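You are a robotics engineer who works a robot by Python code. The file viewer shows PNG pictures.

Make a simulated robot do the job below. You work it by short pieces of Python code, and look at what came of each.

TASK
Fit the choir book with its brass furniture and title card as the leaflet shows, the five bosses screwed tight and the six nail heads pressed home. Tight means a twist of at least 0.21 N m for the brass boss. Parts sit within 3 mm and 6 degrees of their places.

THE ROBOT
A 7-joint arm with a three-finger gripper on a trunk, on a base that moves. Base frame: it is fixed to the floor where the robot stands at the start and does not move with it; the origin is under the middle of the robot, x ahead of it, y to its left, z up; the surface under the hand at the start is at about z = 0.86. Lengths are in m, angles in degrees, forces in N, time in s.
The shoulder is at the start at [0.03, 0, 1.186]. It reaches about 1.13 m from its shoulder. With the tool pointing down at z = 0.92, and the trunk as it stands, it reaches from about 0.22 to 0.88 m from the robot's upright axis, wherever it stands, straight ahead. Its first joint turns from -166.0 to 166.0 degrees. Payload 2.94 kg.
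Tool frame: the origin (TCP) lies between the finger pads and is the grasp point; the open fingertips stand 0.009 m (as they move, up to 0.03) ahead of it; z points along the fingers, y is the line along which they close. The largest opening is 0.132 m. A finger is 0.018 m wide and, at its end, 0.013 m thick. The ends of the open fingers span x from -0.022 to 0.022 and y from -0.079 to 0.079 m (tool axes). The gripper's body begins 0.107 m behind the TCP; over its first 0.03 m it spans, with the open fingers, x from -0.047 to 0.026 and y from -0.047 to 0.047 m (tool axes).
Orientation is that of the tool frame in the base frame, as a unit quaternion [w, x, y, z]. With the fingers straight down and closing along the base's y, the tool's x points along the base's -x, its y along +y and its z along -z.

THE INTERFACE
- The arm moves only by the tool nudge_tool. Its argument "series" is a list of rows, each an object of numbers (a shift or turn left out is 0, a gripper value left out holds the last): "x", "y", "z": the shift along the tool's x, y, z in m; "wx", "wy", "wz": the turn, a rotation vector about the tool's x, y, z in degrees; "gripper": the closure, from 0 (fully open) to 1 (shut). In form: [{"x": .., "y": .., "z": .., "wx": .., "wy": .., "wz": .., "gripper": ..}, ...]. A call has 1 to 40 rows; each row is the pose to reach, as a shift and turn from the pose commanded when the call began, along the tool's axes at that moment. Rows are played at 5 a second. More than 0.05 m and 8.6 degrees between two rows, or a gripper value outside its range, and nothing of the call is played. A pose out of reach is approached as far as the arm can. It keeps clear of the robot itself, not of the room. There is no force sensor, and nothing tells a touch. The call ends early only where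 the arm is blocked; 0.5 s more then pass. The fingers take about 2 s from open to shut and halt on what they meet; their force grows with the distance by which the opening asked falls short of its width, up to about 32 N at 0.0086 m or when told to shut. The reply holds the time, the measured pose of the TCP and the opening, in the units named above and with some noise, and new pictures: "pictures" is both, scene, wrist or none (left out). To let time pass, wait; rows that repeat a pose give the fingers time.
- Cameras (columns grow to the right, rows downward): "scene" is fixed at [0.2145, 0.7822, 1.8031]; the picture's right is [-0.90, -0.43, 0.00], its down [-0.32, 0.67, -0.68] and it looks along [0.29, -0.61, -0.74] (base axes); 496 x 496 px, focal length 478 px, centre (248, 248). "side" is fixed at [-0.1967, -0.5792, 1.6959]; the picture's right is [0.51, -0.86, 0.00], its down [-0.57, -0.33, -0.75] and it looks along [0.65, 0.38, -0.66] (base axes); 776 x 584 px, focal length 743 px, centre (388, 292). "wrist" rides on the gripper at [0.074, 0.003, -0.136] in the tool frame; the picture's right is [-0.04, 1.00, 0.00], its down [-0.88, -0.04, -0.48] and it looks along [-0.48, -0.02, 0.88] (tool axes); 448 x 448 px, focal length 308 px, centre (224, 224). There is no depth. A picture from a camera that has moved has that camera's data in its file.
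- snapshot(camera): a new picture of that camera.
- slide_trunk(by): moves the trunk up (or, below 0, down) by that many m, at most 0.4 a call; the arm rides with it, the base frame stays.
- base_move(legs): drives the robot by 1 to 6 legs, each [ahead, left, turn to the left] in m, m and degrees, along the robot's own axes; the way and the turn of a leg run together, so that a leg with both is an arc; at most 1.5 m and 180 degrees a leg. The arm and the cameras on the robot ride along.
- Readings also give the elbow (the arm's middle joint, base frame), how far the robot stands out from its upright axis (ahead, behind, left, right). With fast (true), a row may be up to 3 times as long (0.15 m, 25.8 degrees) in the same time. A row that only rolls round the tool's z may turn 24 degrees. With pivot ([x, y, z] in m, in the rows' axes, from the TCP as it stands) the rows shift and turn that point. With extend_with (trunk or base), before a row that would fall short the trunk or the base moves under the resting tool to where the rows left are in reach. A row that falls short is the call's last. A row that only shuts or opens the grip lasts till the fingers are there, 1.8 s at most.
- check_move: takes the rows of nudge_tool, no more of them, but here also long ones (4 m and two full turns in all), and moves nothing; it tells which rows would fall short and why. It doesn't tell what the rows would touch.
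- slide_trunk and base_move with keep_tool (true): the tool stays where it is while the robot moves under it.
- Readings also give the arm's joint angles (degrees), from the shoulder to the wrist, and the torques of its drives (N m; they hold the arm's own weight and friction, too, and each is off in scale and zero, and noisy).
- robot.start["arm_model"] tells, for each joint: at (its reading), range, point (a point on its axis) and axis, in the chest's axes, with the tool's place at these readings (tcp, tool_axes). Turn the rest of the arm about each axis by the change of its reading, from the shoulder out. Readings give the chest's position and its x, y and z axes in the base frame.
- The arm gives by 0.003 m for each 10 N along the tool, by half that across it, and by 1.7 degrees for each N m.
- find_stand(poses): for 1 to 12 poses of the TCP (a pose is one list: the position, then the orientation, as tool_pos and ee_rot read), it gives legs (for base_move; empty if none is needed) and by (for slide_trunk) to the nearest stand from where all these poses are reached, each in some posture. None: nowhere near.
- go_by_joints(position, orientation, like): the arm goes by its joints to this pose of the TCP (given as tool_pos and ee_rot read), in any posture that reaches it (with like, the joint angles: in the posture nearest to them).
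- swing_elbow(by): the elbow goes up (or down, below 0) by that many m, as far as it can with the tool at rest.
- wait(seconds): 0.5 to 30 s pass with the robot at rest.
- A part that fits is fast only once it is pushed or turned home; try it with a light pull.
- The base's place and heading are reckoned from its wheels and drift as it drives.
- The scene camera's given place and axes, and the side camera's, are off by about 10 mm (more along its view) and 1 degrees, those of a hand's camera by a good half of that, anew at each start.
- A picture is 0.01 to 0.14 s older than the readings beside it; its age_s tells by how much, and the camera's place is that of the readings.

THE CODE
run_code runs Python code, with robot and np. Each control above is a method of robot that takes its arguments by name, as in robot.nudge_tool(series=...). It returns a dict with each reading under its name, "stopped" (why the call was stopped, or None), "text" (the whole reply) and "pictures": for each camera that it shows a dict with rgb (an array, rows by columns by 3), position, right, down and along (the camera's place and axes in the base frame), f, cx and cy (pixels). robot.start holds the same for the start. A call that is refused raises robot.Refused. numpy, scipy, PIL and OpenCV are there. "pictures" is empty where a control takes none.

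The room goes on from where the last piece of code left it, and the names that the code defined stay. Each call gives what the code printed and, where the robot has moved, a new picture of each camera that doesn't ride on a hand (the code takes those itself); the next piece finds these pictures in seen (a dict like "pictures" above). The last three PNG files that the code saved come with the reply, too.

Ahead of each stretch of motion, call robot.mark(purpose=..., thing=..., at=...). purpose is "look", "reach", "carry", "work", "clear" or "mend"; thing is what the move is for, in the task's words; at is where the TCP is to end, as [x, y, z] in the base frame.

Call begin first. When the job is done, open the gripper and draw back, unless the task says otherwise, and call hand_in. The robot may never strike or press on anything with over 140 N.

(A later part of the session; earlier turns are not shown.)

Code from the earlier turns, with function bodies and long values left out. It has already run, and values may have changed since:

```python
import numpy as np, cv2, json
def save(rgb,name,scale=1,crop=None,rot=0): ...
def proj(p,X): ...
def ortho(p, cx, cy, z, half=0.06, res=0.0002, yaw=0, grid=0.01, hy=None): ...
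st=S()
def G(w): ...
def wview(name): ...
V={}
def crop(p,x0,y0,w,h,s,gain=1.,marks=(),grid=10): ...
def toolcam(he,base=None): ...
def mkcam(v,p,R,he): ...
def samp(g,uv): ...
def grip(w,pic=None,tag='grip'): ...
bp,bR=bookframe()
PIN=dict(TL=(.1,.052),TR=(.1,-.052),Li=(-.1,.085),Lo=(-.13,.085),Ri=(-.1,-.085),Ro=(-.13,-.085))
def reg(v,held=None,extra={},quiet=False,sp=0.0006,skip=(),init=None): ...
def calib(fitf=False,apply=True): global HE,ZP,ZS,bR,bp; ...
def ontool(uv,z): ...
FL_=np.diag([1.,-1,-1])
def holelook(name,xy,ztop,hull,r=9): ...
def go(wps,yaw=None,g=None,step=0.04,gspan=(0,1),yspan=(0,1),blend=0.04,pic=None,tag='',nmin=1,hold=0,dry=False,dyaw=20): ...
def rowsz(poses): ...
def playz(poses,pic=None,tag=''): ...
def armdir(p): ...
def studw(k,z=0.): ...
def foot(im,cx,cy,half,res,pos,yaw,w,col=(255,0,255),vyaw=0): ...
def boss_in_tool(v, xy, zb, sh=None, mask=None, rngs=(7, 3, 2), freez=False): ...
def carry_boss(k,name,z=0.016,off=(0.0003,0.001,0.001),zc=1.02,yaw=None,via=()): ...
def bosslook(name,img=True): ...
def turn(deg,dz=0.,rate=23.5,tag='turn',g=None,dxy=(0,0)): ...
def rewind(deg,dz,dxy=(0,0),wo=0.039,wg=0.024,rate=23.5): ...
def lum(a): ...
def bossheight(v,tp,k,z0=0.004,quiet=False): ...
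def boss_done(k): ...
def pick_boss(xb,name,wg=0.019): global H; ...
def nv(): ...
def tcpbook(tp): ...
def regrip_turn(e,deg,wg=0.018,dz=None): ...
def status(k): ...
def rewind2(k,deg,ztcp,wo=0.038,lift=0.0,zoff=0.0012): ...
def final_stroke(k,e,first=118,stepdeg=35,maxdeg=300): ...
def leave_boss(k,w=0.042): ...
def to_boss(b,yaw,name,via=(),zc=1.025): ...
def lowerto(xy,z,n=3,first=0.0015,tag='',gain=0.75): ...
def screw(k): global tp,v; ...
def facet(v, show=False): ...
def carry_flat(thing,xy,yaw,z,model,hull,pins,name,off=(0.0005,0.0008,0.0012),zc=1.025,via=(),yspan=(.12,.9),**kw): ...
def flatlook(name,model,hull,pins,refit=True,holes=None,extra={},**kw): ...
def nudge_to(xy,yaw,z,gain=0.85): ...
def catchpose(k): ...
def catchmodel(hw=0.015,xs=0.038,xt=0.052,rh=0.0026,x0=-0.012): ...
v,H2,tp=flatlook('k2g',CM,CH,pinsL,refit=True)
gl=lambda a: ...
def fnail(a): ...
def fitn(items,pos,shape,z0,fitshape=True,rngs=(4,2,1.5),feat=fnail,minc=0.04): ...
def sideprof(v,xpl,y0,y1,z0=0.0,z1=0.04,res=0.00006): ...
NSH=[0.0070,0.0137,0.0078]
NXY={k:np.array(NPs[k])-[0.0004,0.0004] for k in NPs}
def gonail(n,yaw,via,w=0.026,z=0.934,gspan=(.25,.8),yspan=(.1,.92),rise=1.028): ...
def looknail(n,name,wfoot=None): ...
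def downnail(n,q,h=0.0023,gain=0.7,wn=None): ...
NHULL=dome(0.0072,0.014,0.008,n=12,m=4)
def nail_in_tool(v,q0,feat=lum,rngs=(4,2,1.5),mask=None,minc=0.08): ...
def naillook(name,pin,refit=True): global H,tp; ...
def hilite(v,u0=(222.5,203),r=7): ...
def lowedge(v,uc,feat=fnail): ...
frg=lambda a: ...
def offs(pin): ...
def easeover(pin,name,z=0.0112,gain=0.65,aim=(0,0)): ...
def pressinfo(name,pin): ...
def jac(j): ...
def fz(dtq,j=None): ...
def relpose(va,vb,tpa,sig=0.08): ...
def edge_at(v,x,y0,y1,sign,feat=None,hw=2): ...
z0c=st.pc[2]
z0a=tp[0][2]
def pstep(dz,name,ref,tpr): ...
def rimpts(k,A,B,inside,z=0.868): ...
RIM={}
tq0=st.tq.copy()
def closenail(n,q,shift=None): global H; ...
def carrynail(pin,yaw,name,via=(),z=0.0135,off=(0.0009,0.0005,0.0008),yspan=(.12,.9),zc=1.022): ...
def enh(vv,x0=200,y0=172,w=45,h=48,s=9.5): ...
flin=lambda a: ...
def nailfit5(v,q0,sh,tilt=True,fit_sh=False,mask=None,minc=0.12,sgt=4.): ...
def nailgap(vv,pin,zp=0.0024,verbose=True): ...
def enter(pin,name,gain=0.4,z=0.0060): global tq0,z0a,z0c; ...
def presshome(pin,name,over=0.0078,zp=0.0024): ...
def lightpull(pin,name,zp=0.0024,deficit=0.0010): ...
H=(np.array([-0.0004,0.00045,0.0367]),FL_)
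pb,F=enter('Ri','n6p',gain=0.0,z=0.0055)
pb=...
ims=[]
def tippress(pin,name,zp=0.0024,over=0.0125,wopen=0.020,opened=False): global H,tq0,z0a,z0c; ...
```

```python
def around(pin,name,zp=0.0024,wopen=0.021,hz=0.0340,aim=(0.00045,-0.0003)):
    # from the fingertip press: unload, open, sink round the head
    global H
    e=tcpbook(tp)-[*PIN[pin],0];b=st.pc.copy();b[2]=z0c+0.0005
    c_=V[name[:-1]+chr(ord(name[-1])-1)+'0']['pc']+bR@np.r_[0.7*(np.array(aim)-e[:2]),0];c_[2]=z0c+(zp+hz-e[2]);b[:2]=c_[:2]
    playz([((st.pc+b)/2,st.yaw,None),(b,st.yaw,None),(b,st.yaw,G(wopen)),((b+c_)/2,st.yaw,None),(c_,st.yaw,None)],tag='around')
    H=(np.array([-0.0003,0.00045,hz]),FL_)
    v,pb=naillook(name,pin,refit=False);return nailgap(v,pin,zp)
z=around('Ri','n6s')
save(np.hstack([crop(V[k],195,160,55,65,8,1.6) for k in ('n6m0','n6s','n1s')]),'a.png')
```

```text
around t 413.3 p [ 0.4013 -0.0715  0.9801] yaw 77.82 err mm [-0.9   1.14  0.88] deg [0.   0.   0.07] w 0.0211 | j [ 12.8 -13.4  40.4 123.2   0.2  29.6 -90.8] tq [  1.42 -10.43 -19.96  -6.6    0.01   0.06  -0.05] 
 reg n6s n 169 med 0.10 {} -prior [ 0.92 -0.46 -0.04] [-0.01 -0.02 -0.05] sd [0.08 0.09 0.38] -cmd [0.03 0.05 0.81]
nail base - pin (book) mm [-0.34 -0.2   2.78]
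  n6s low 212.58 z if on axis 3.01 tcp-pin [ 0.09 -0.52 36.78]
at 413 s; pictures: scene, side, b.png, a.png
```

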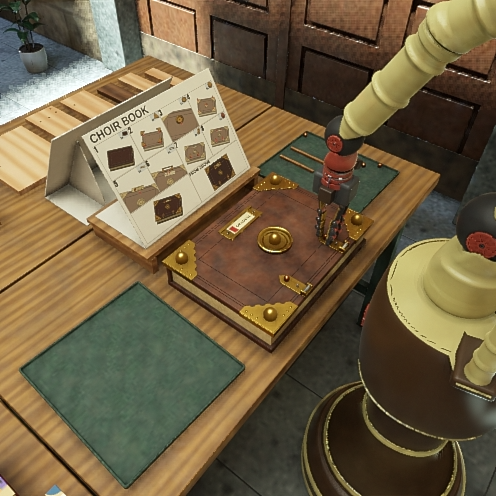

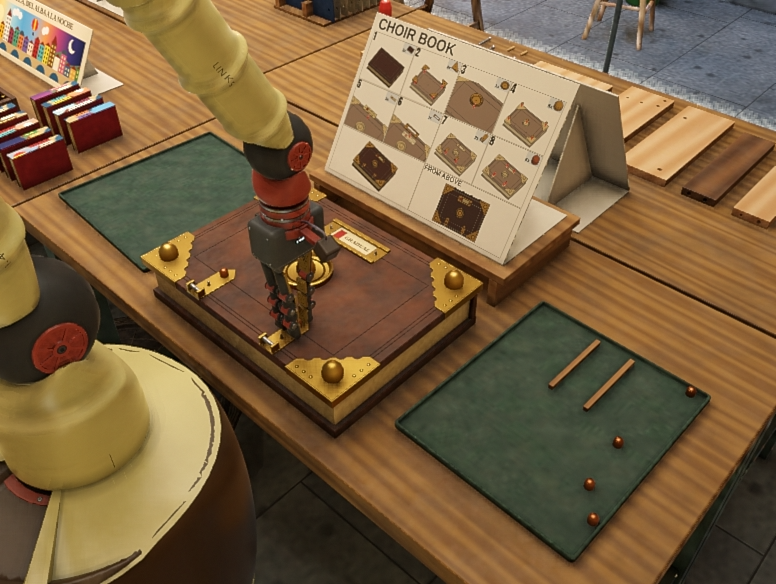

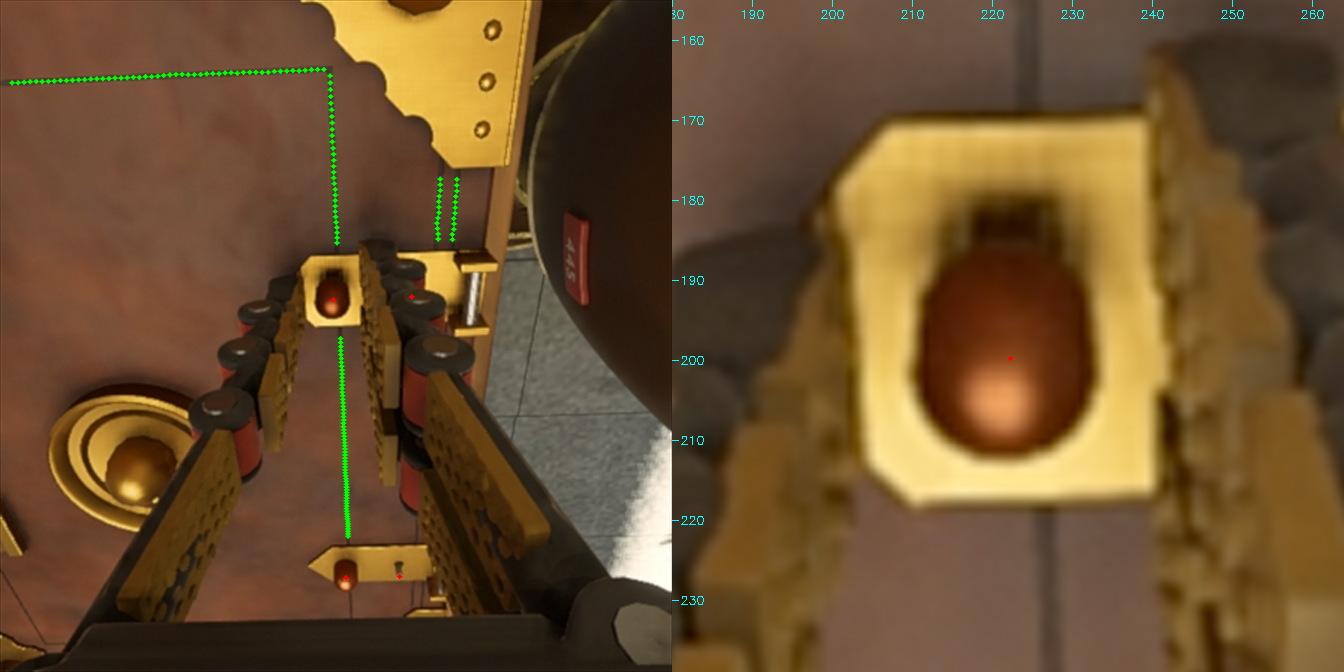

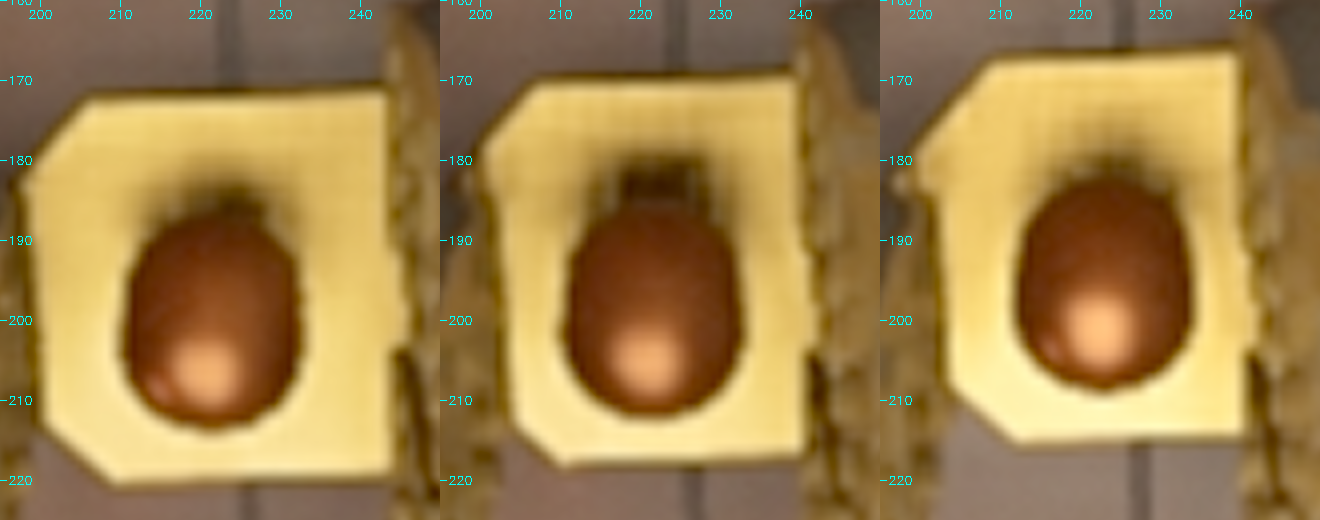

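```python
tq0=st.tq.copy();z0c=st.pc[2];z0a=tp[0][2];tps_=tp
t=st.pc+bR@np.array([0.0002,0.0001,0])
playz([(t,st.yaw,None),(t,st.yaw,1.0)],tag='grip')
v,pb=pressinfo('n6t','Ri');print('F',np.round(fz(st.tq-tq0),1));nailgap(v,'Ri');tpt=tp
go([st.pc+[0,0,-0.0082]],step=0.003)
v,pb=pressinfo('n6u','Ri');print('F',np.round(fz(st.tq-tq0),1));nailgap(v,'Ri');relpose(V['n6t'],v,tpt)
save(np.hstack([crop(V[k],195,160,55,65,8,1.6) for k in ('n6t','n6u','n6l')]),'a.png')
```

```text
grip t 414.3 p [ 0.403  -0.0724  0.9798] yaw 77.82 err mm [0.58 0.18 0.58] deg [0.   0.   0.07] w 0.0126 | j [ 12.7 -13.2  40.4 123.1   0.   29.6 -90.5] tq [ -0.04 -10.46 -19.52  -6.47   0.03   0.16   0.01] 
 reg n6t n 170 med 0.11 {} -prior [-0.69 -0.11 -0.19] [ 0.    0.01 -0.03] sd [0.08 0.09 0.41] -cmd [0.58 0.05 0.87]
nail base - pin (book) mm [ 0.4  -0.02  2.84]
lag mm 0.06 -> 0.2 N hl [222.5556 205.5678] low 212.16781258408426 dtq [-1.46 -0.03  0.44  0.13  0.02  0.1   0.06] w 0.0126
F [-0.1  0.5 -0.3]
  n6t low 212.46 z if on axis 3.34 tcp-pin [ 0.82 -0.3  36.84]
 t 415.1 p [ 0.403  -0.0725  0.9797] yaw 77.91 err mm [0.58 0.08 8.68] deg [-0.11 -0.23  0.16] w 0.0123 | j [ 12.7 -13.1  40.6 123.    0.1  29.3 -90.6] tq [  0.41  -4.87 -10.98  -3.86   0.07  -0.24   0.02] 
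 reg n6u n 171 med 0.18 {} -prior [ 0.41  0.08 -0.22] [ 0.01 -0.01 -0.07] sd [0.08 0.09 0.41] -cmd [0.55 0.02 9.07]
nail base - pin (book) mm [ 0.51 -0.06  2.84]
lag mm 8.26 -> 27.5 N hl [222.8005 205.5977] low 212.24772624591128 dtq [-1.01  5.56  8.98  2.74  0.06 -0.3   0.07] w 0.0123
F [  2.4   0.1 -21.6]
  n6u low 212.49 z if on axis 3.30 tcp-pin [ 0.79 -0.35 36.84]
 rel n6t n6u d book mm [ 0.13  0.02 -0.07] deg [-0.05 -0.01 -0.02] 54448
at 415 s; pictures: scene, side, b.png, a.png
```

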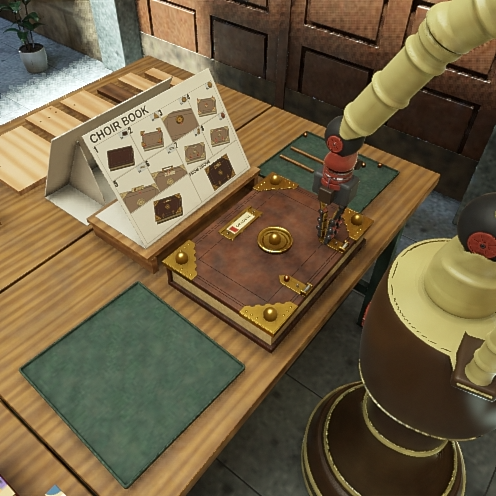

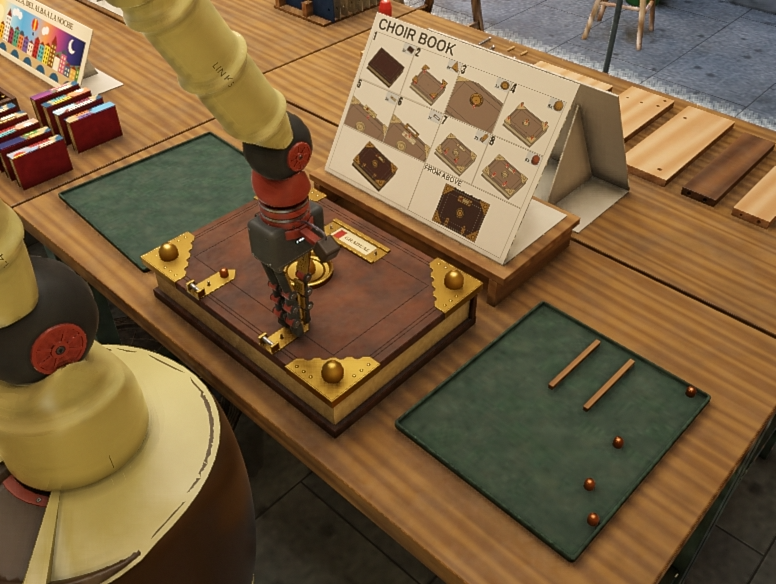

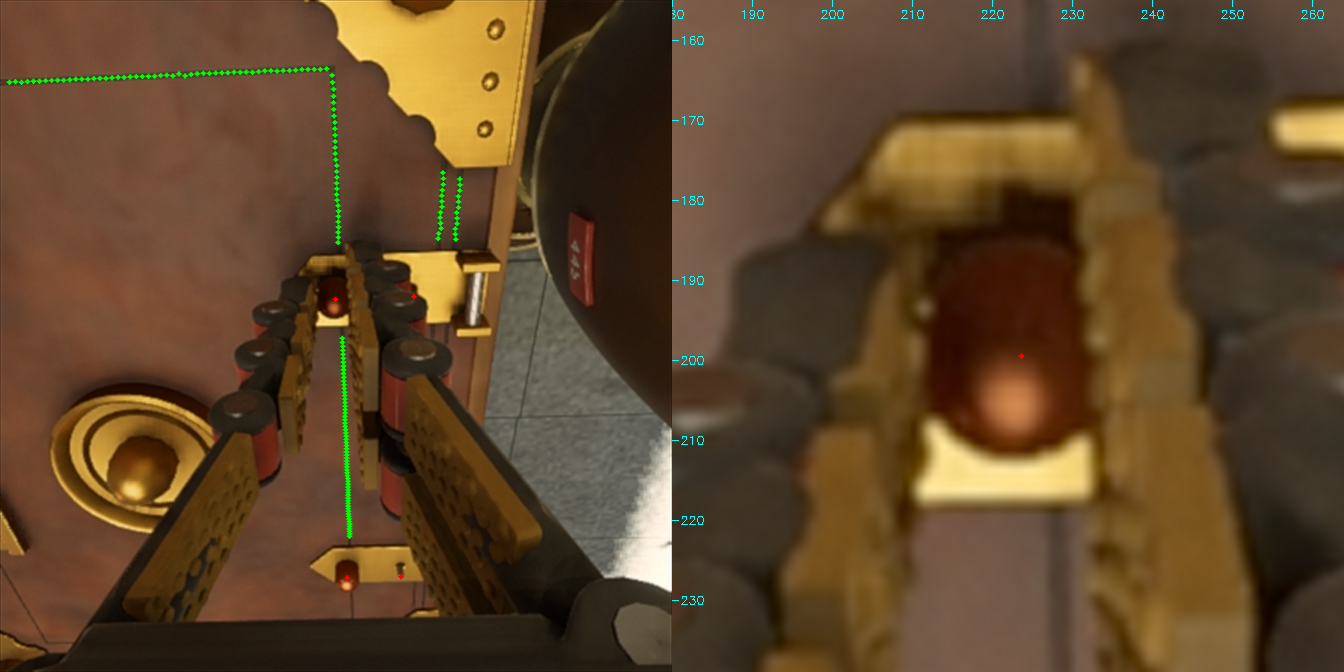

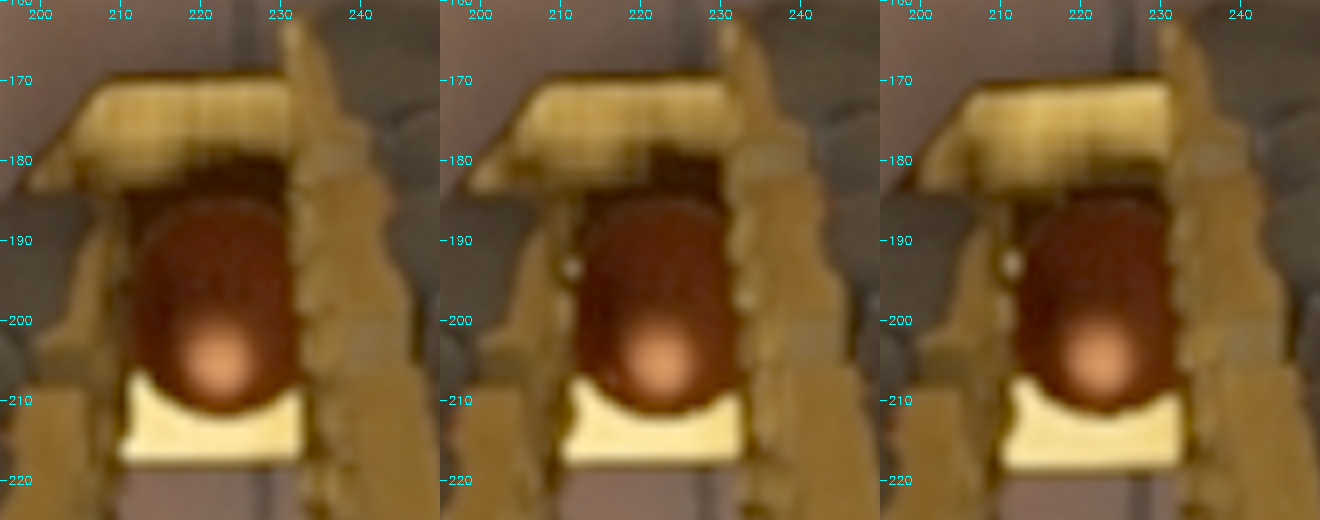

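```python
t=st.pc+bR@np.array([-0.0008,0.0,0])+[0,0,0.0078]
go([t],step=0.004)
v,pb=pressinfo('n6v','Ri');print('F',np.round(fz(st.tq-tq0),1));nailgap(v,'Ri');tpt=tp
save(np.hstack([crop(V[k],195,160,55,65,8,1.6) for k in ('n6u','n6v','n6l')]),'a.png')
```

```text
t 415.8 p [ 0.403  -0.0725  0.9795] yaw 77.91 err mm [ 1.36 -0.09  0.68] deg [-0.09 -0.07  0.16] w 0.0123 | j [ 12.7 -13.4  40.5 123.3   0.   29.4 -90.5] tq [  0.33 -10.27 -19.45  -6.12   0.12   0.6    0.03] 
 reg n6v n 171 med 0.10 {} -prior [ 0.31  0.04 -0.21] [ 0.   -0.01 -0.07] sd [0.08 0.09 0.41] -cmd [ 1.41 -0.17  1.05]
nail base - pin (book) mm [ 0.5  -0.08  2.62]
lag mm 0.24 -> 0.8 N hl [222.717  205.7322] low 212.2322061305702 dtq [-1.09  0.16  0.51  0.48  0.11  0.54  0.08] w 0.0123
F [-1.2  1.2  0.9]
  n6v low 212.53 z if on axis 3.11 tcp-pin [ 0.88 -0.34 36.63]
at 416 s; pictures: scene, side, b.png, a.png
```

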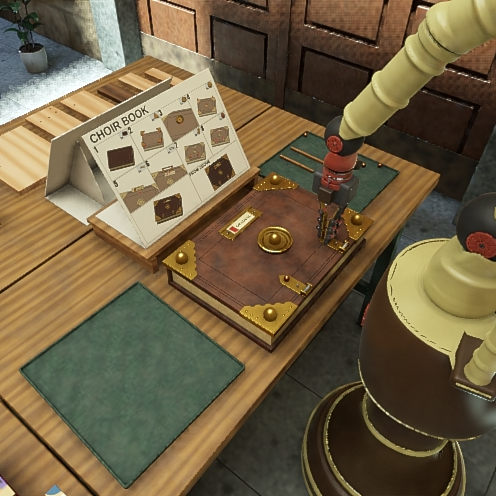

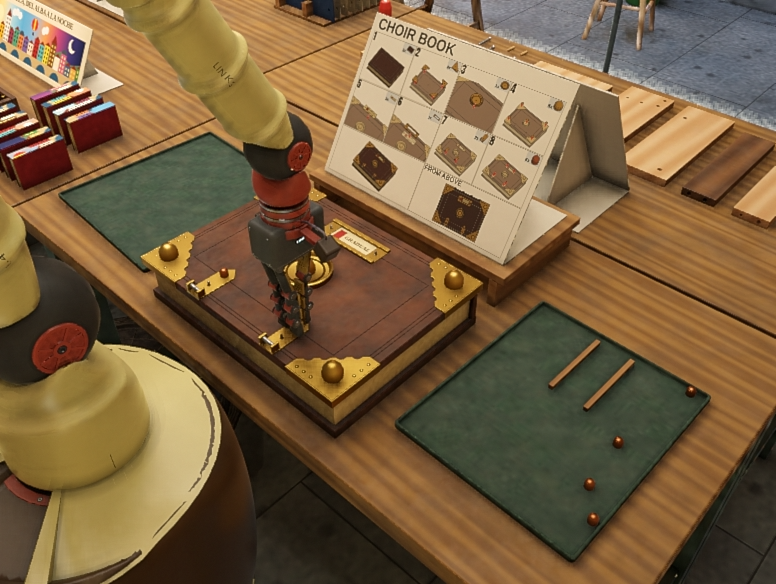

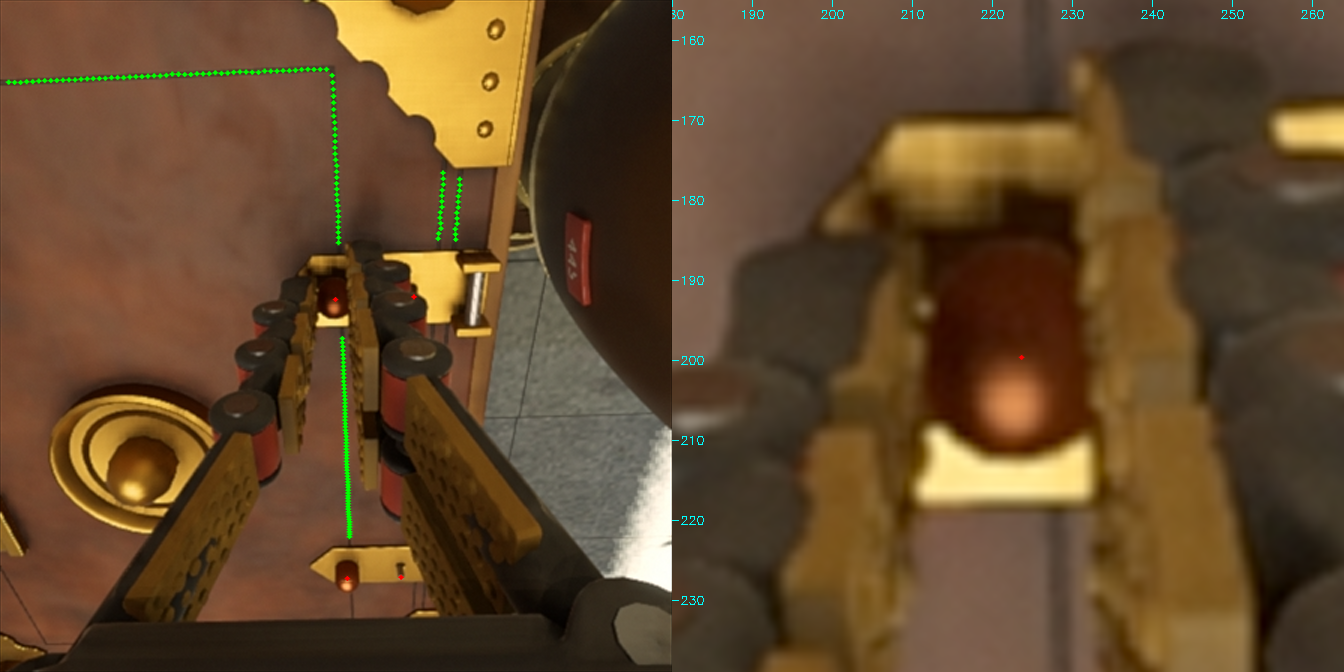

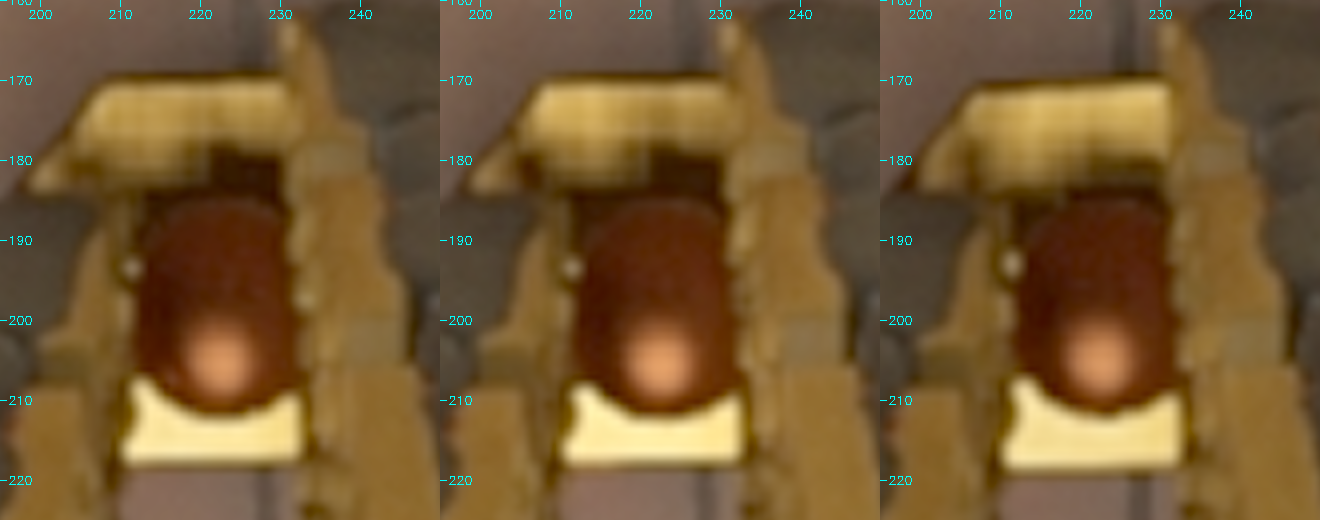

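```python
def stagedpull(pin,name,steps,dxy=(0,0)):
    v0=wview(name+'_');tp0=tp;out=[]
    for i,dz in enumerate(steps):
        go([st.pc+bR@np.r_[np.array(dxy)*dz/0.001,0]+[0,0,dz]],step=0.004,tag='pull')
        v=wview(name+str(i));tb=relpose(v0,v,tp0);F=fz(st.tq-tq0);rise=tb[0][2]-tp0[0][2]
        print('   rise %.2f mm'%(rise*1000),'lag %.2f'%(((tb[0][2]-z0a)-(st.pc[2]-z0c))*1000),'F',np.round(F,1),'hl',hilite(v,(222.5,205)));out.append((rise,F))
        if rise>0.0007: break
    return out
robot.mark(purpose='mend',thing='nail head',at=[float(st.pc[0]),float(st.pc[1]),float(st.pc[2]+0.016)])
out=stagedpull('Ri','n6w',[0.0012,0.001,0.001])
```

```text
pull t 416.0 p [ 0.403  -0.0725  0.9795] yaw 77.91 err mm [ 1.36 -0.09 -0.52] deg [-0.11 -0.23  0.16] w 0.0123 | j [ 12.7 -13.5  40.5 123.4   0.1  29.3 -90.6] tq [  1.27 -10.97 -20.03  -5.68   0.09   1.53  -0.09] 
 rel n6w_ n6w0 d book mm [ 0.01  0.   -0.  ] deg [-0.   -0.01  0.  ] 54533
   rise -0.00 mm lag -0.96 F [-4.1  1.5  5.9] hl [222.6926 205.7537]
pull t 416.6 p [ 0.4011 -0.0721  0.982 ] yaw 77.82 err mm [-0.54  0.31  0.98] deg [0.   0.   0.07] w 0.0123 | j [ 12.9 -13.6  40.2 123.3   0.3  29.9 -90.9] tq [  1.14  -9.59 -19.43  -6.82  -0.06   0.34   0.06] 
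 rel n6w_ n6w1 d book mm [-1.3 -0.4  3.2] deg [ 0.   -0.01 -0.  ] 54533
   rise 3.20 mm lag 1.24 F [-0.2 -0.3 -0.5] hl [222.7336 205.7174]
at 417 s; pictures: scene, side
```

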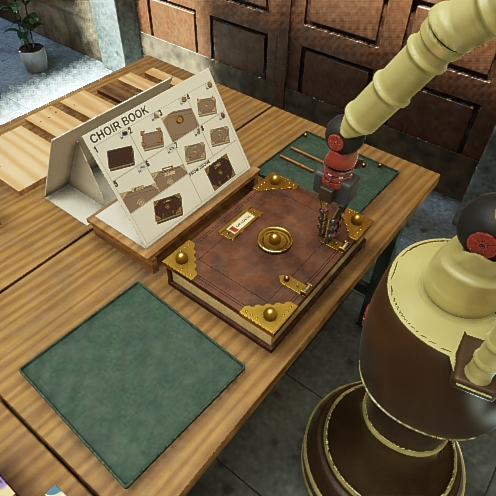

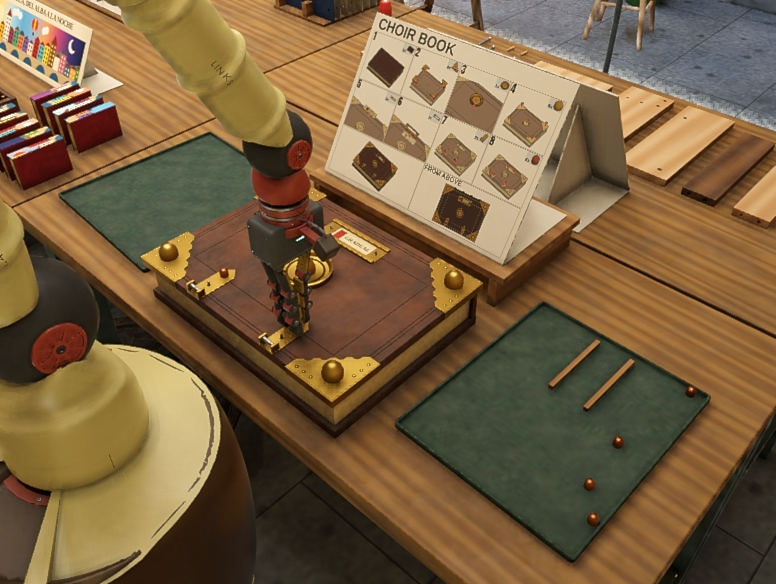

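```python
H=(np.array([-0.0004,0.0004,0.0335]),FL_)
v,pb=naillook(V['n6w1'],'Ri',refit=False)
v,pb=easeover('Ri','n6x',z=0.0135,gain=0.6);print(hilite(v,(222.5,205)))
```

```text
reg n6w1 n 170 med 0.19 {} -prior [ 0.36  0.14 -0.09] [ 0.   -0.01  0.03] sd [0.08 0.09 0.39] -cmd [ 0.05 -0.37  1.77]
nail base - pin (book) mm [-0.75 -0.4   6.04]
d [0.5  0.14 7.46]
 t 417.5 p [ 0.4027 -0.0709  0.9892] yaw 77.82 err mm [0.56 1.37 0.72] deg [-0.07  0.09  0.07] w 0.0123 | j [ 12.5 -14.   39.5 123.4   0.1  31.1 -90.5] tq [  1.52  -9.65 -19.92  -7.14   0.04   0.14  -0.09] 
 reg n6x n 183 med 0.10 {} -prior [-0.31 -0.08 -0.05] [ 0.    0.   -0.04] sd [0.09 0.1  0.3 ] -cmd [0.56 0.93 0.83]
nail base - pin (book) mm [-0.17  1.18 12.57]
[222.7636 205.7563]
at 417 s; pictures: scene, side, b.png
```

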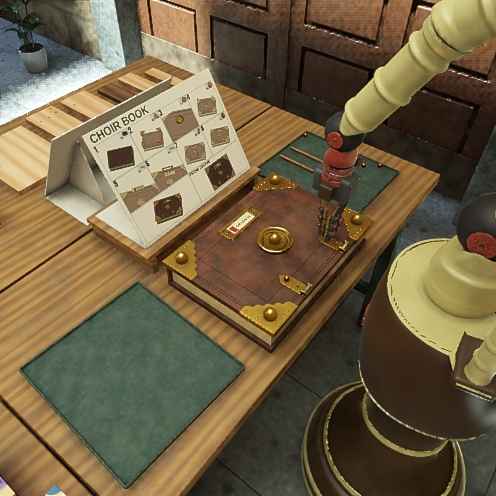

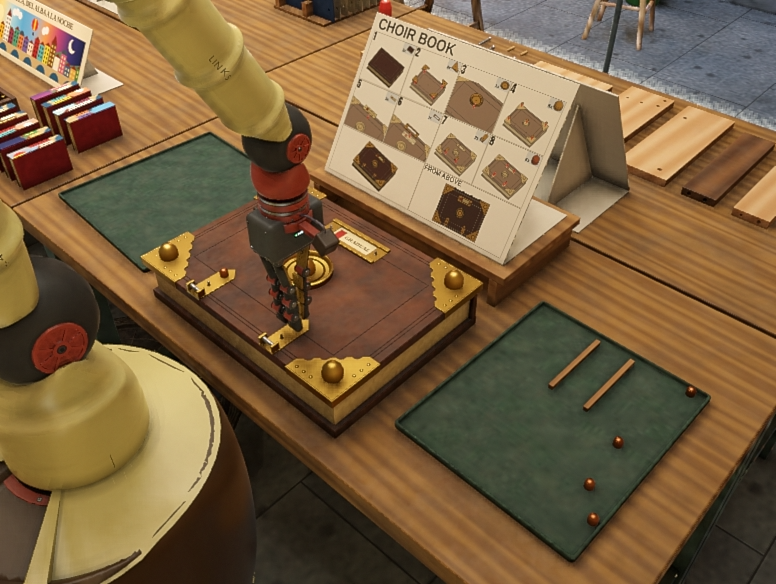

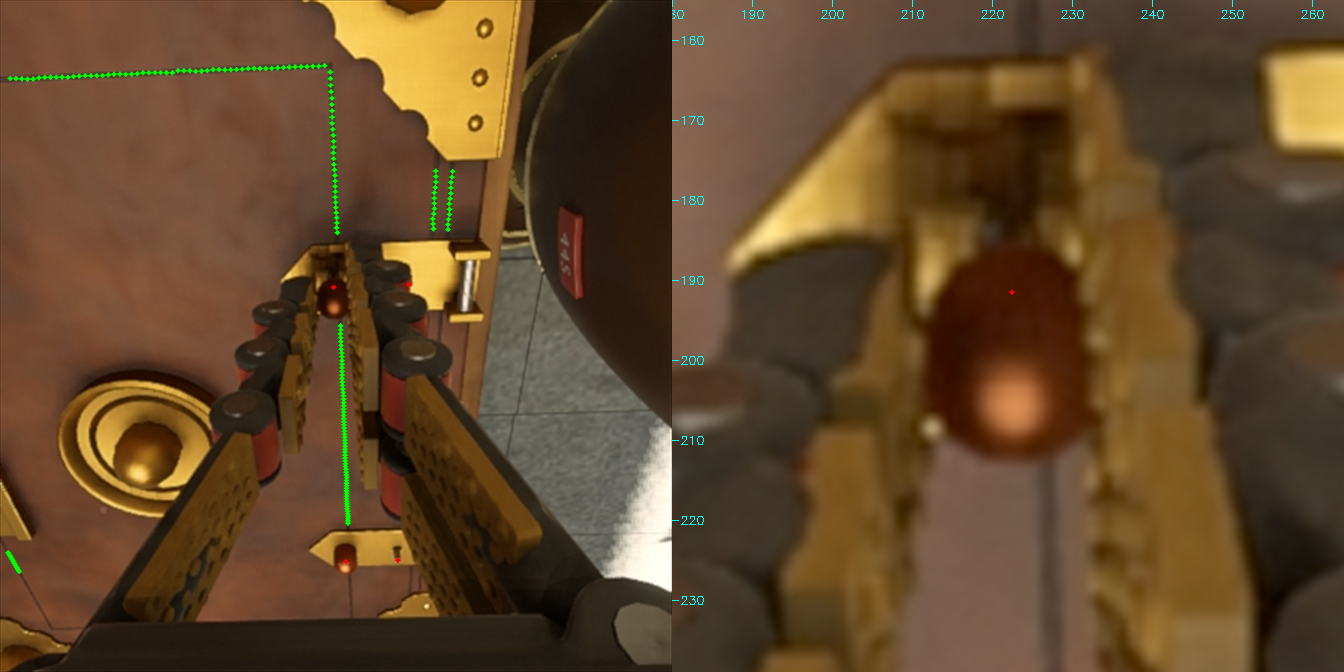

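```python
def enter(pin,name,gain=0.7,z=0.0060,aim=(-0.0005,0.0004)):
    global tq0,z0c,z0a
    tq0=st.tq.copy();e=offs(pin);d=bR@np.r_[-gain*(e[:2]-aim),0];a=st.pc+d+[0,0,-0.001];t=st.pc+d+[0,0,z-e[2]]
    playz([(a,st.yaw,None),((a+t)/2,st.yaw,None),(t,st.yaw,None)])
    v,pb=naillook(name,pin,refit=False);F=fz(st.tq-tq0);print('F',np.round(F,1),'hl',hilite(v,proj(toolcam(HE),H[0]-[0,0,NSH[1]])+[-0.5,-1]));z0c=st.pc[2];z0a=tp[0][2]
    return pb,F
pb,F=enter('Ri','n6y')
```

```text
t 418.4 p [ 0.4013 -0.0721  0.9841] yaw 77.82 err mm [-0.5   0.65  2.19] deg [-0.07  0.09  0.07] w 0.0123 | j [ 12.9 -13.6  40.1 123.4   0.1  30.1 -90.8] tq [  1.46 -10.41 -19.66  -6.74   0.03   0.02  -0.05] 
 reg n6y n 172 med 0.13 {} -prior [ 0.26 -0.48 -0.29] [-0.01 -0.    0.  ] sd [0.08 0.09 0.34] -cmd [ 0.33 -0.16  1.79]
nail base - pin (book) mm [-0.37 -0.48  6.96]
F [-0.1 -0.  -0.2] hl [222.7357 205.771 ]
at 418 s; pictures: scene, side, b.png
```

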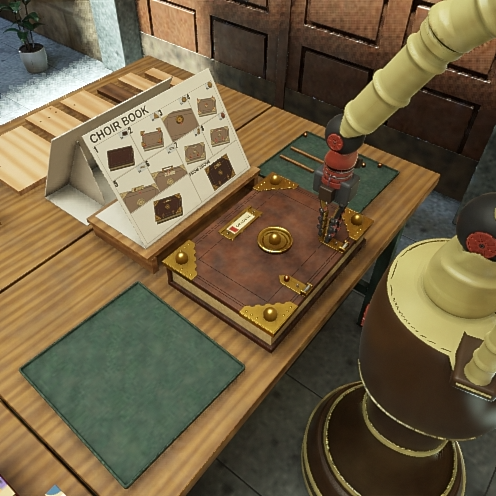

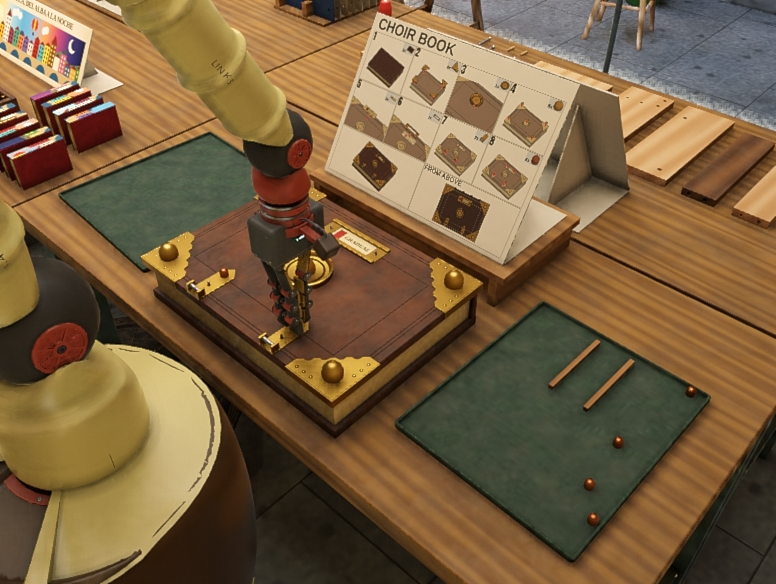

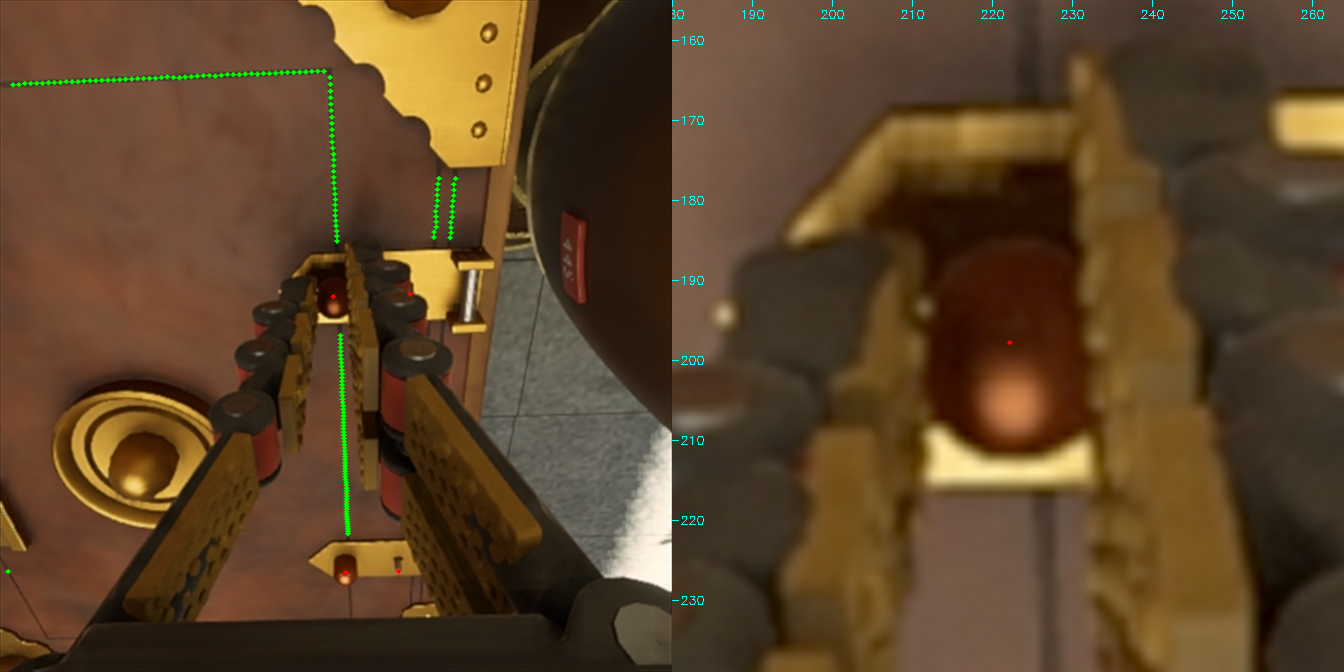

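```python
def presshome(pin,name,over=0.0085,zp=0.0024,gain=0.5,aim=(-0.0003,0)):
    e=offs(pin);robot.mark(purpose='work',thing='nail head',at=[float(st.pc[0]),float(st.pc[1]),float(bp[2]+zp+H[0][2])])
    go([st.pc+bR@np.r_[-gain*(e[:2]-aim),0]+[0,0,-0.002],st.pc+bR@np.r_[-gain*(e[:2]-aim),0]+[0,0,zp-e[2]-over]],step=0.0035,blend=0.001)
    v,pb=pressinfo(name,pin);F=fz(st.tq-tq0);print('F',np.round(F,1));nailgap(v,pin,zp);return pb,F
pb,F=presshome('Ri','n6z')
save(np.hstack([crop(V[k],195,160,55,65,8,1.6) for k in ('n6u','n6z','n6l')]),'a.png')
```

```text
t 419.6 p [ 0.4027 -0.0708  0.9785] yaw 77.82 err mm [0.82 1.73 9.64] deg [-0.11 -0.23  0.07] w 0.0123 | j [ 12.7 -13.   40.7 123.    0.   29.1 -90.5] tq [  0.87  -4.73 -10.92  -3.73   0.13  -0.04  -0.07] 
 reg n6z n 170 med 0.11 {} -prior [ 0.01 -0.65 -0.19] [-0.01 -0.   -0.01] sd [0.08 0.09 0.39] -cmd [ 0.69 -0.02  9.78]
nail base - pin (book) mm [ 0.16 -0.03  1.89]
lag mm 7.99 -> 26.6 N hl [222.5397 205.924 ] low 212.27401551698478 dtq [-0.65  4.92  9.    3.41  0.09 -0.18  0.02] w 0.0123
F [  1.5   0.4 -20.8]
  n6z low 212.64 z if on axis 1.89 tcp-pin [ 0.4  -0.41 35.4 ]
at 420 s; pictures: scene, side, b.png, a.png
```

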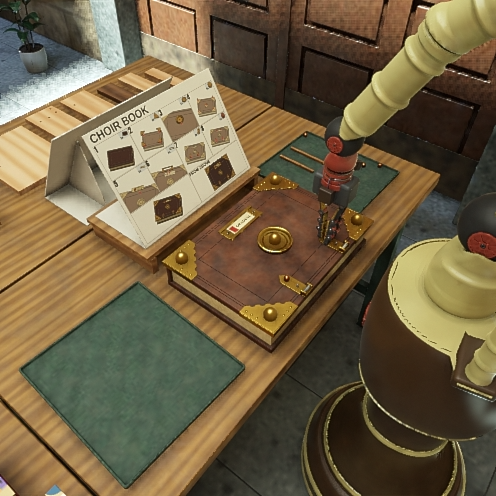

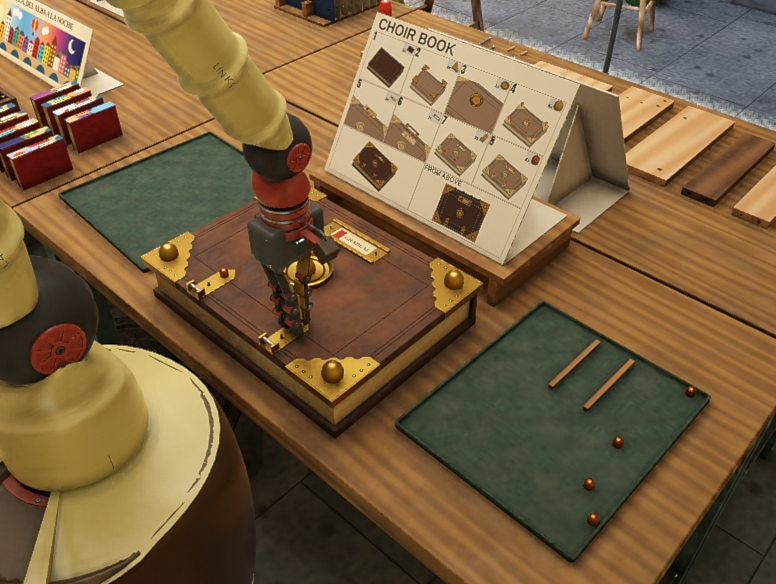

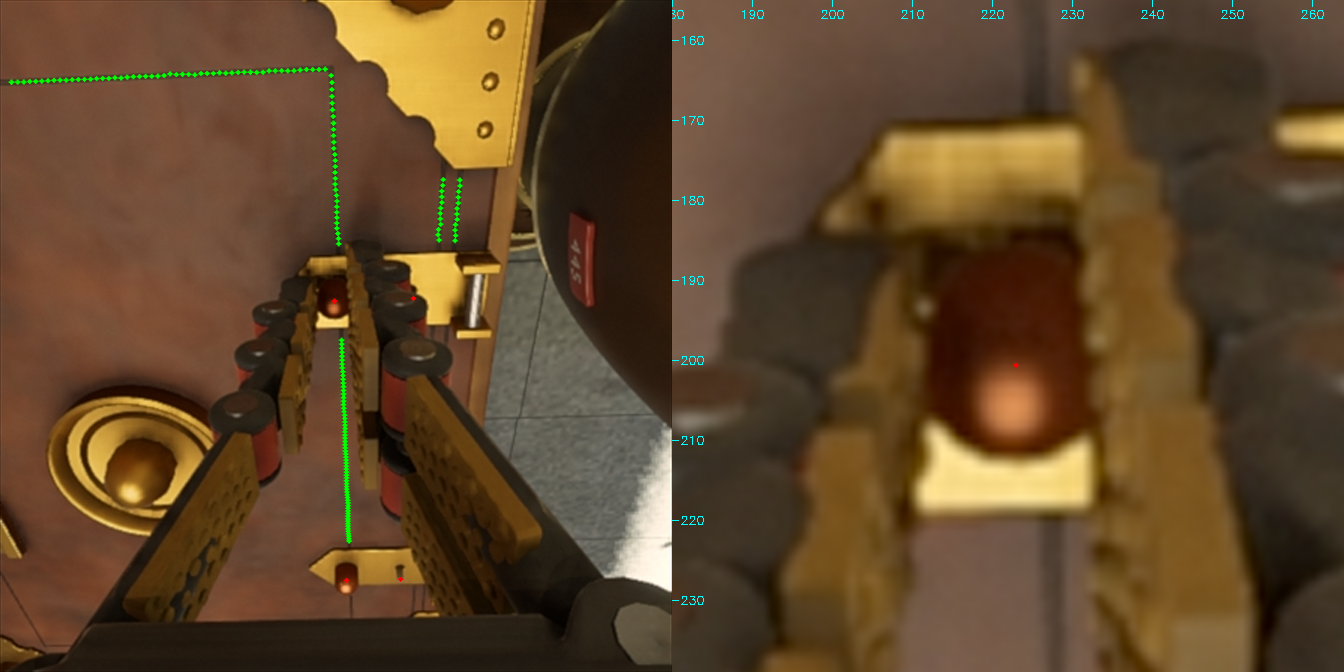

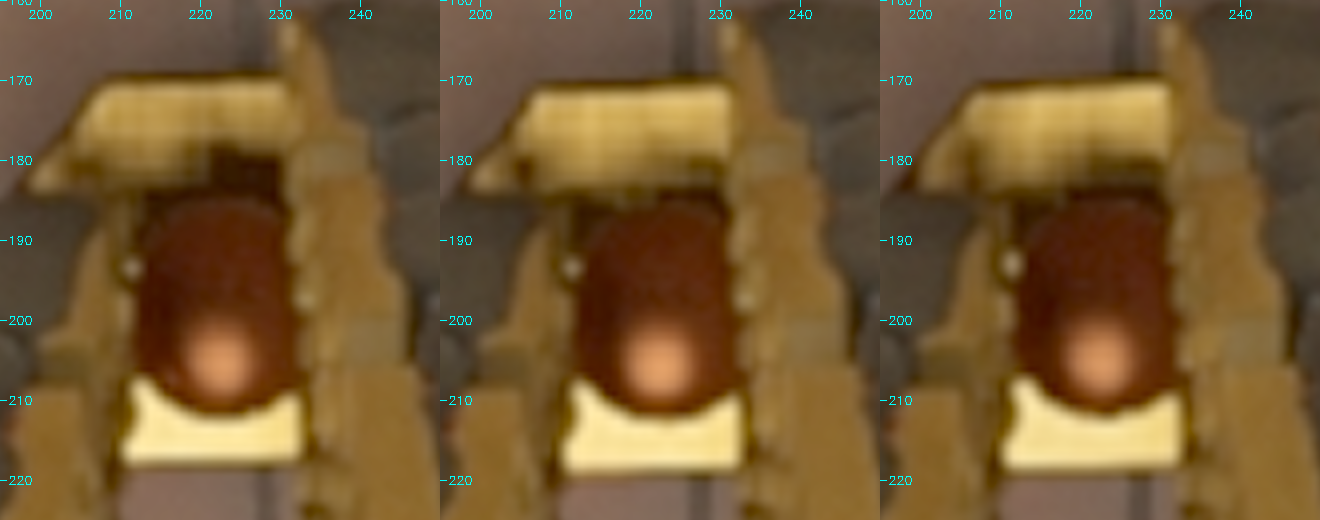

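```python
def stagedpull(pin,name,Fgoal=2.6,off0=0.0014,nmax=4):
    v0=wview(name+'_');tp0=tp;dz=(tp[0][2]-st.pc[2])-off0
    robot.mark(purpose='work',thing='nail head',at=[float(x) for x in tp[0]])
    for i in range(nmax):
        go([st.pc+[0,0,dz]],step=0.0045,tag='pull')
        v=wview(name+str(i));tb=relpose(v0,v,tp0);F=fz(st.tq-tq0);rise=tb[0][2]-tp0[0][2]
        print('   rise %.2f mm'%(rise*1000),'tcp-cmd %.2f'%((tb[0][2]-st.pc[2])*1000),'F',np.round(F,1),'hl',hilite(v,(222.5,205)))
        if rise>0.0004 or F[2]>=Fgoal: break
        dz=float(np.clip((Fgoal+0.7-F[2])/4000,0.0004,0.0010))
    return rise,F
rise,F=stagedpull('Ri','n6A')
```

```text
pull t 420.3 p [ 0.4027 -0.0709  0.9783] yaw 77.82 err mm [0.82 1.63 1.06] deg [0.   0.   0.07] w 0.0123 | j [ 12.9 -13.2  40.6 123.3   0.2  29.2 -90.9] tq [  2.4  -10.65 -19.38  -6.08  -0.11   0.64  -0.1 ] 
 rel n6A_ n6A0 d book mm [-0.01 -0.02 -0.04] deg [0.05 0.02 0.  ] 54421
   rise -0.04 mm tcp-cmd 1.36 F [-2.3 -0.7  1.8] hl [222.7044 206.0804]
pull t 420.6 p [ 0.4027 -0.0709  0.9783] yaw 77.82 err mm [0.82 1.63 0.66] deg [-0.02 -0.16  0.07] w 0.0123 | j [ 12.9 -13.3  40.6 123.3   0.2  29.1 -90.8] tq [  1.42 -10.67 -19.31  -5.89  -0.27   0.84  -0.01] 
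 rel n6A_ n6A1 d book mm [-0.02 -0.02 -0.08] deg [0.02 0.03 0.01] 54421
   rise -0.08 mm tcp-cmd 0.92 F [-3.  -1.3  2.4] hl [222.7196 206.1117]
pull t 420.9 p [ 0.4027 -0.0709  0.9783] yaw 77.82 err mm [0.82 1.63 0.26] deg [-0.02 -0.16  0.07] w 0.0123 | j [ 12.8 -13.3  40.6 123.4   0.1  29.1 -90.8] tq [  2.55 -11.25 -20.93  -6.03  -0.13   1.26  -0.09] 
 rel n6A_ n6A2 d book mm [-0.01 -0.03 -0.11] deg [0.04 0.03 0.02] 54421
   rise -0.11 mm tcp-cmd 0.49 F [-4.3 -0.4  7.1] hl [222.6873 206.0725]
at 421 s; pictures: scene, side
```

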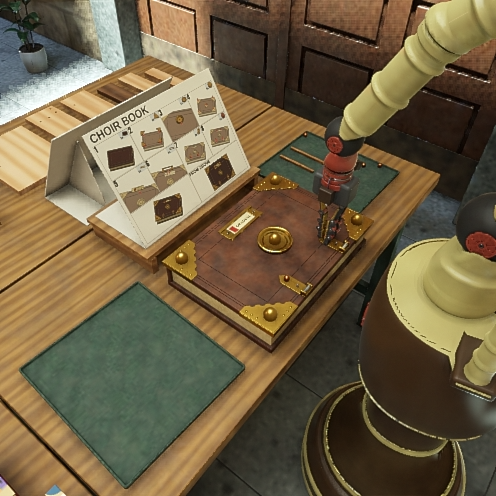

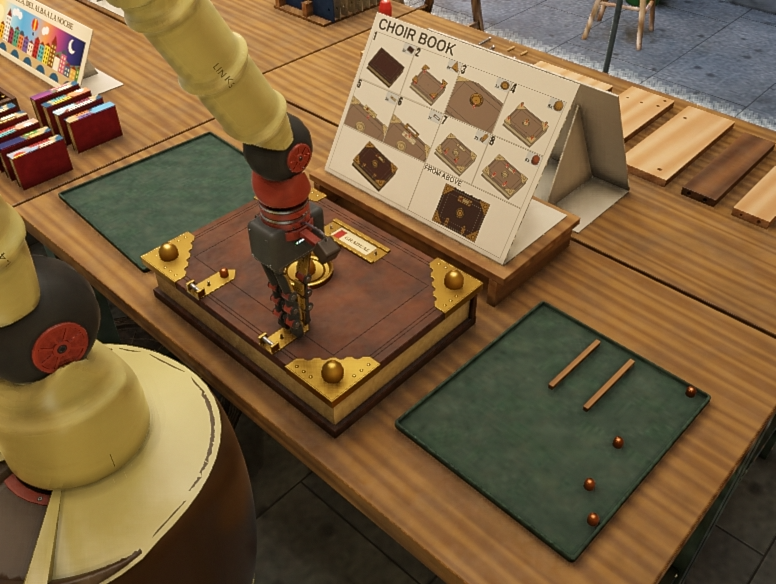

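```python
robot.mark(purpose='clear',thing='nail head',at=[float(st.pc[0]),float(st.pc[1]),1.02])
grip(0.019)
v=wview('n6B');nailgap(v,'Ri')
save(np.hstack([crop(V[k],195,160,55,65,8,1.6) for k in ('n6s','n6B','n1s')]),'a.png')
for n in ('n2','n3','n4','n5'):
    print(n,NXY[n],{k:round(float(-((NXY[n]-A)@nrm-x[0]-x[2]*((NXY[n]-A)@t))-0.0045)*1000,1) for k,(A,t,nrm,x) in RIM.items()})
print({k:round(np.degrees(np.arctan2(t[1],t[0])),1) for k,(A,t,nrm,x) in RIM.items()})
print('n6 was',{k:round(float(-((np.array([0.3458,-0.4365])-A)@nrm-x[0]-x[2]*((np.array([0.3458,-0.4365])-A)@t))-0.0045)*1000,1) for k,(A,t,nrm,x) in RIM.items()})
```

```text
grip t 421.9 p [ 0.4023 -0.0708  0.979 ] yaw 77.82 err mm [0.42 1.73 0.96] deg [-0.02 -0.16  0.07] w 0.0194 | j [ 12.8 -13.4  40.4 123.4   0.   29.4 -90.6] tq [  0.46  -9.83 -19.93  -6.82  -0.07   0.21  -0.01] 
  n6B low 212.19 z if on axis 1.57 tcp-pin [-0.42 -0.71 36.33]
n2 [ 0.6486 -0.596 ] {'left': 269.9, 'near': 342.2, 'far': 10.5, 'right': 21.6}
n3 [ 0.5041 -0.5324] {'left': 241.4, 'near': 186.8, 'far': 165.6, 'right': 48.3}
n4 [ 0.4191 -0.5208] {'left': 249.9, 'near': 101.5, 'far': 251.0, 'right': 38.9}
n5 [ 0.3718 -0.5418] {'left': 281.3, 'near': 60.4, 'far': 292.3, 'right': 7.0}
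{'left': np.float64(-13.5), 'near': np.float64(-103.1), 'far': np.float64(-103.6), 'right': np.float64(-13.7)}
n6 was {'left': 184.9, 'near': 10.3, 'far': 341.7, 'right': 102.9}
at 422 s; pictures: scene, side, a.png
```

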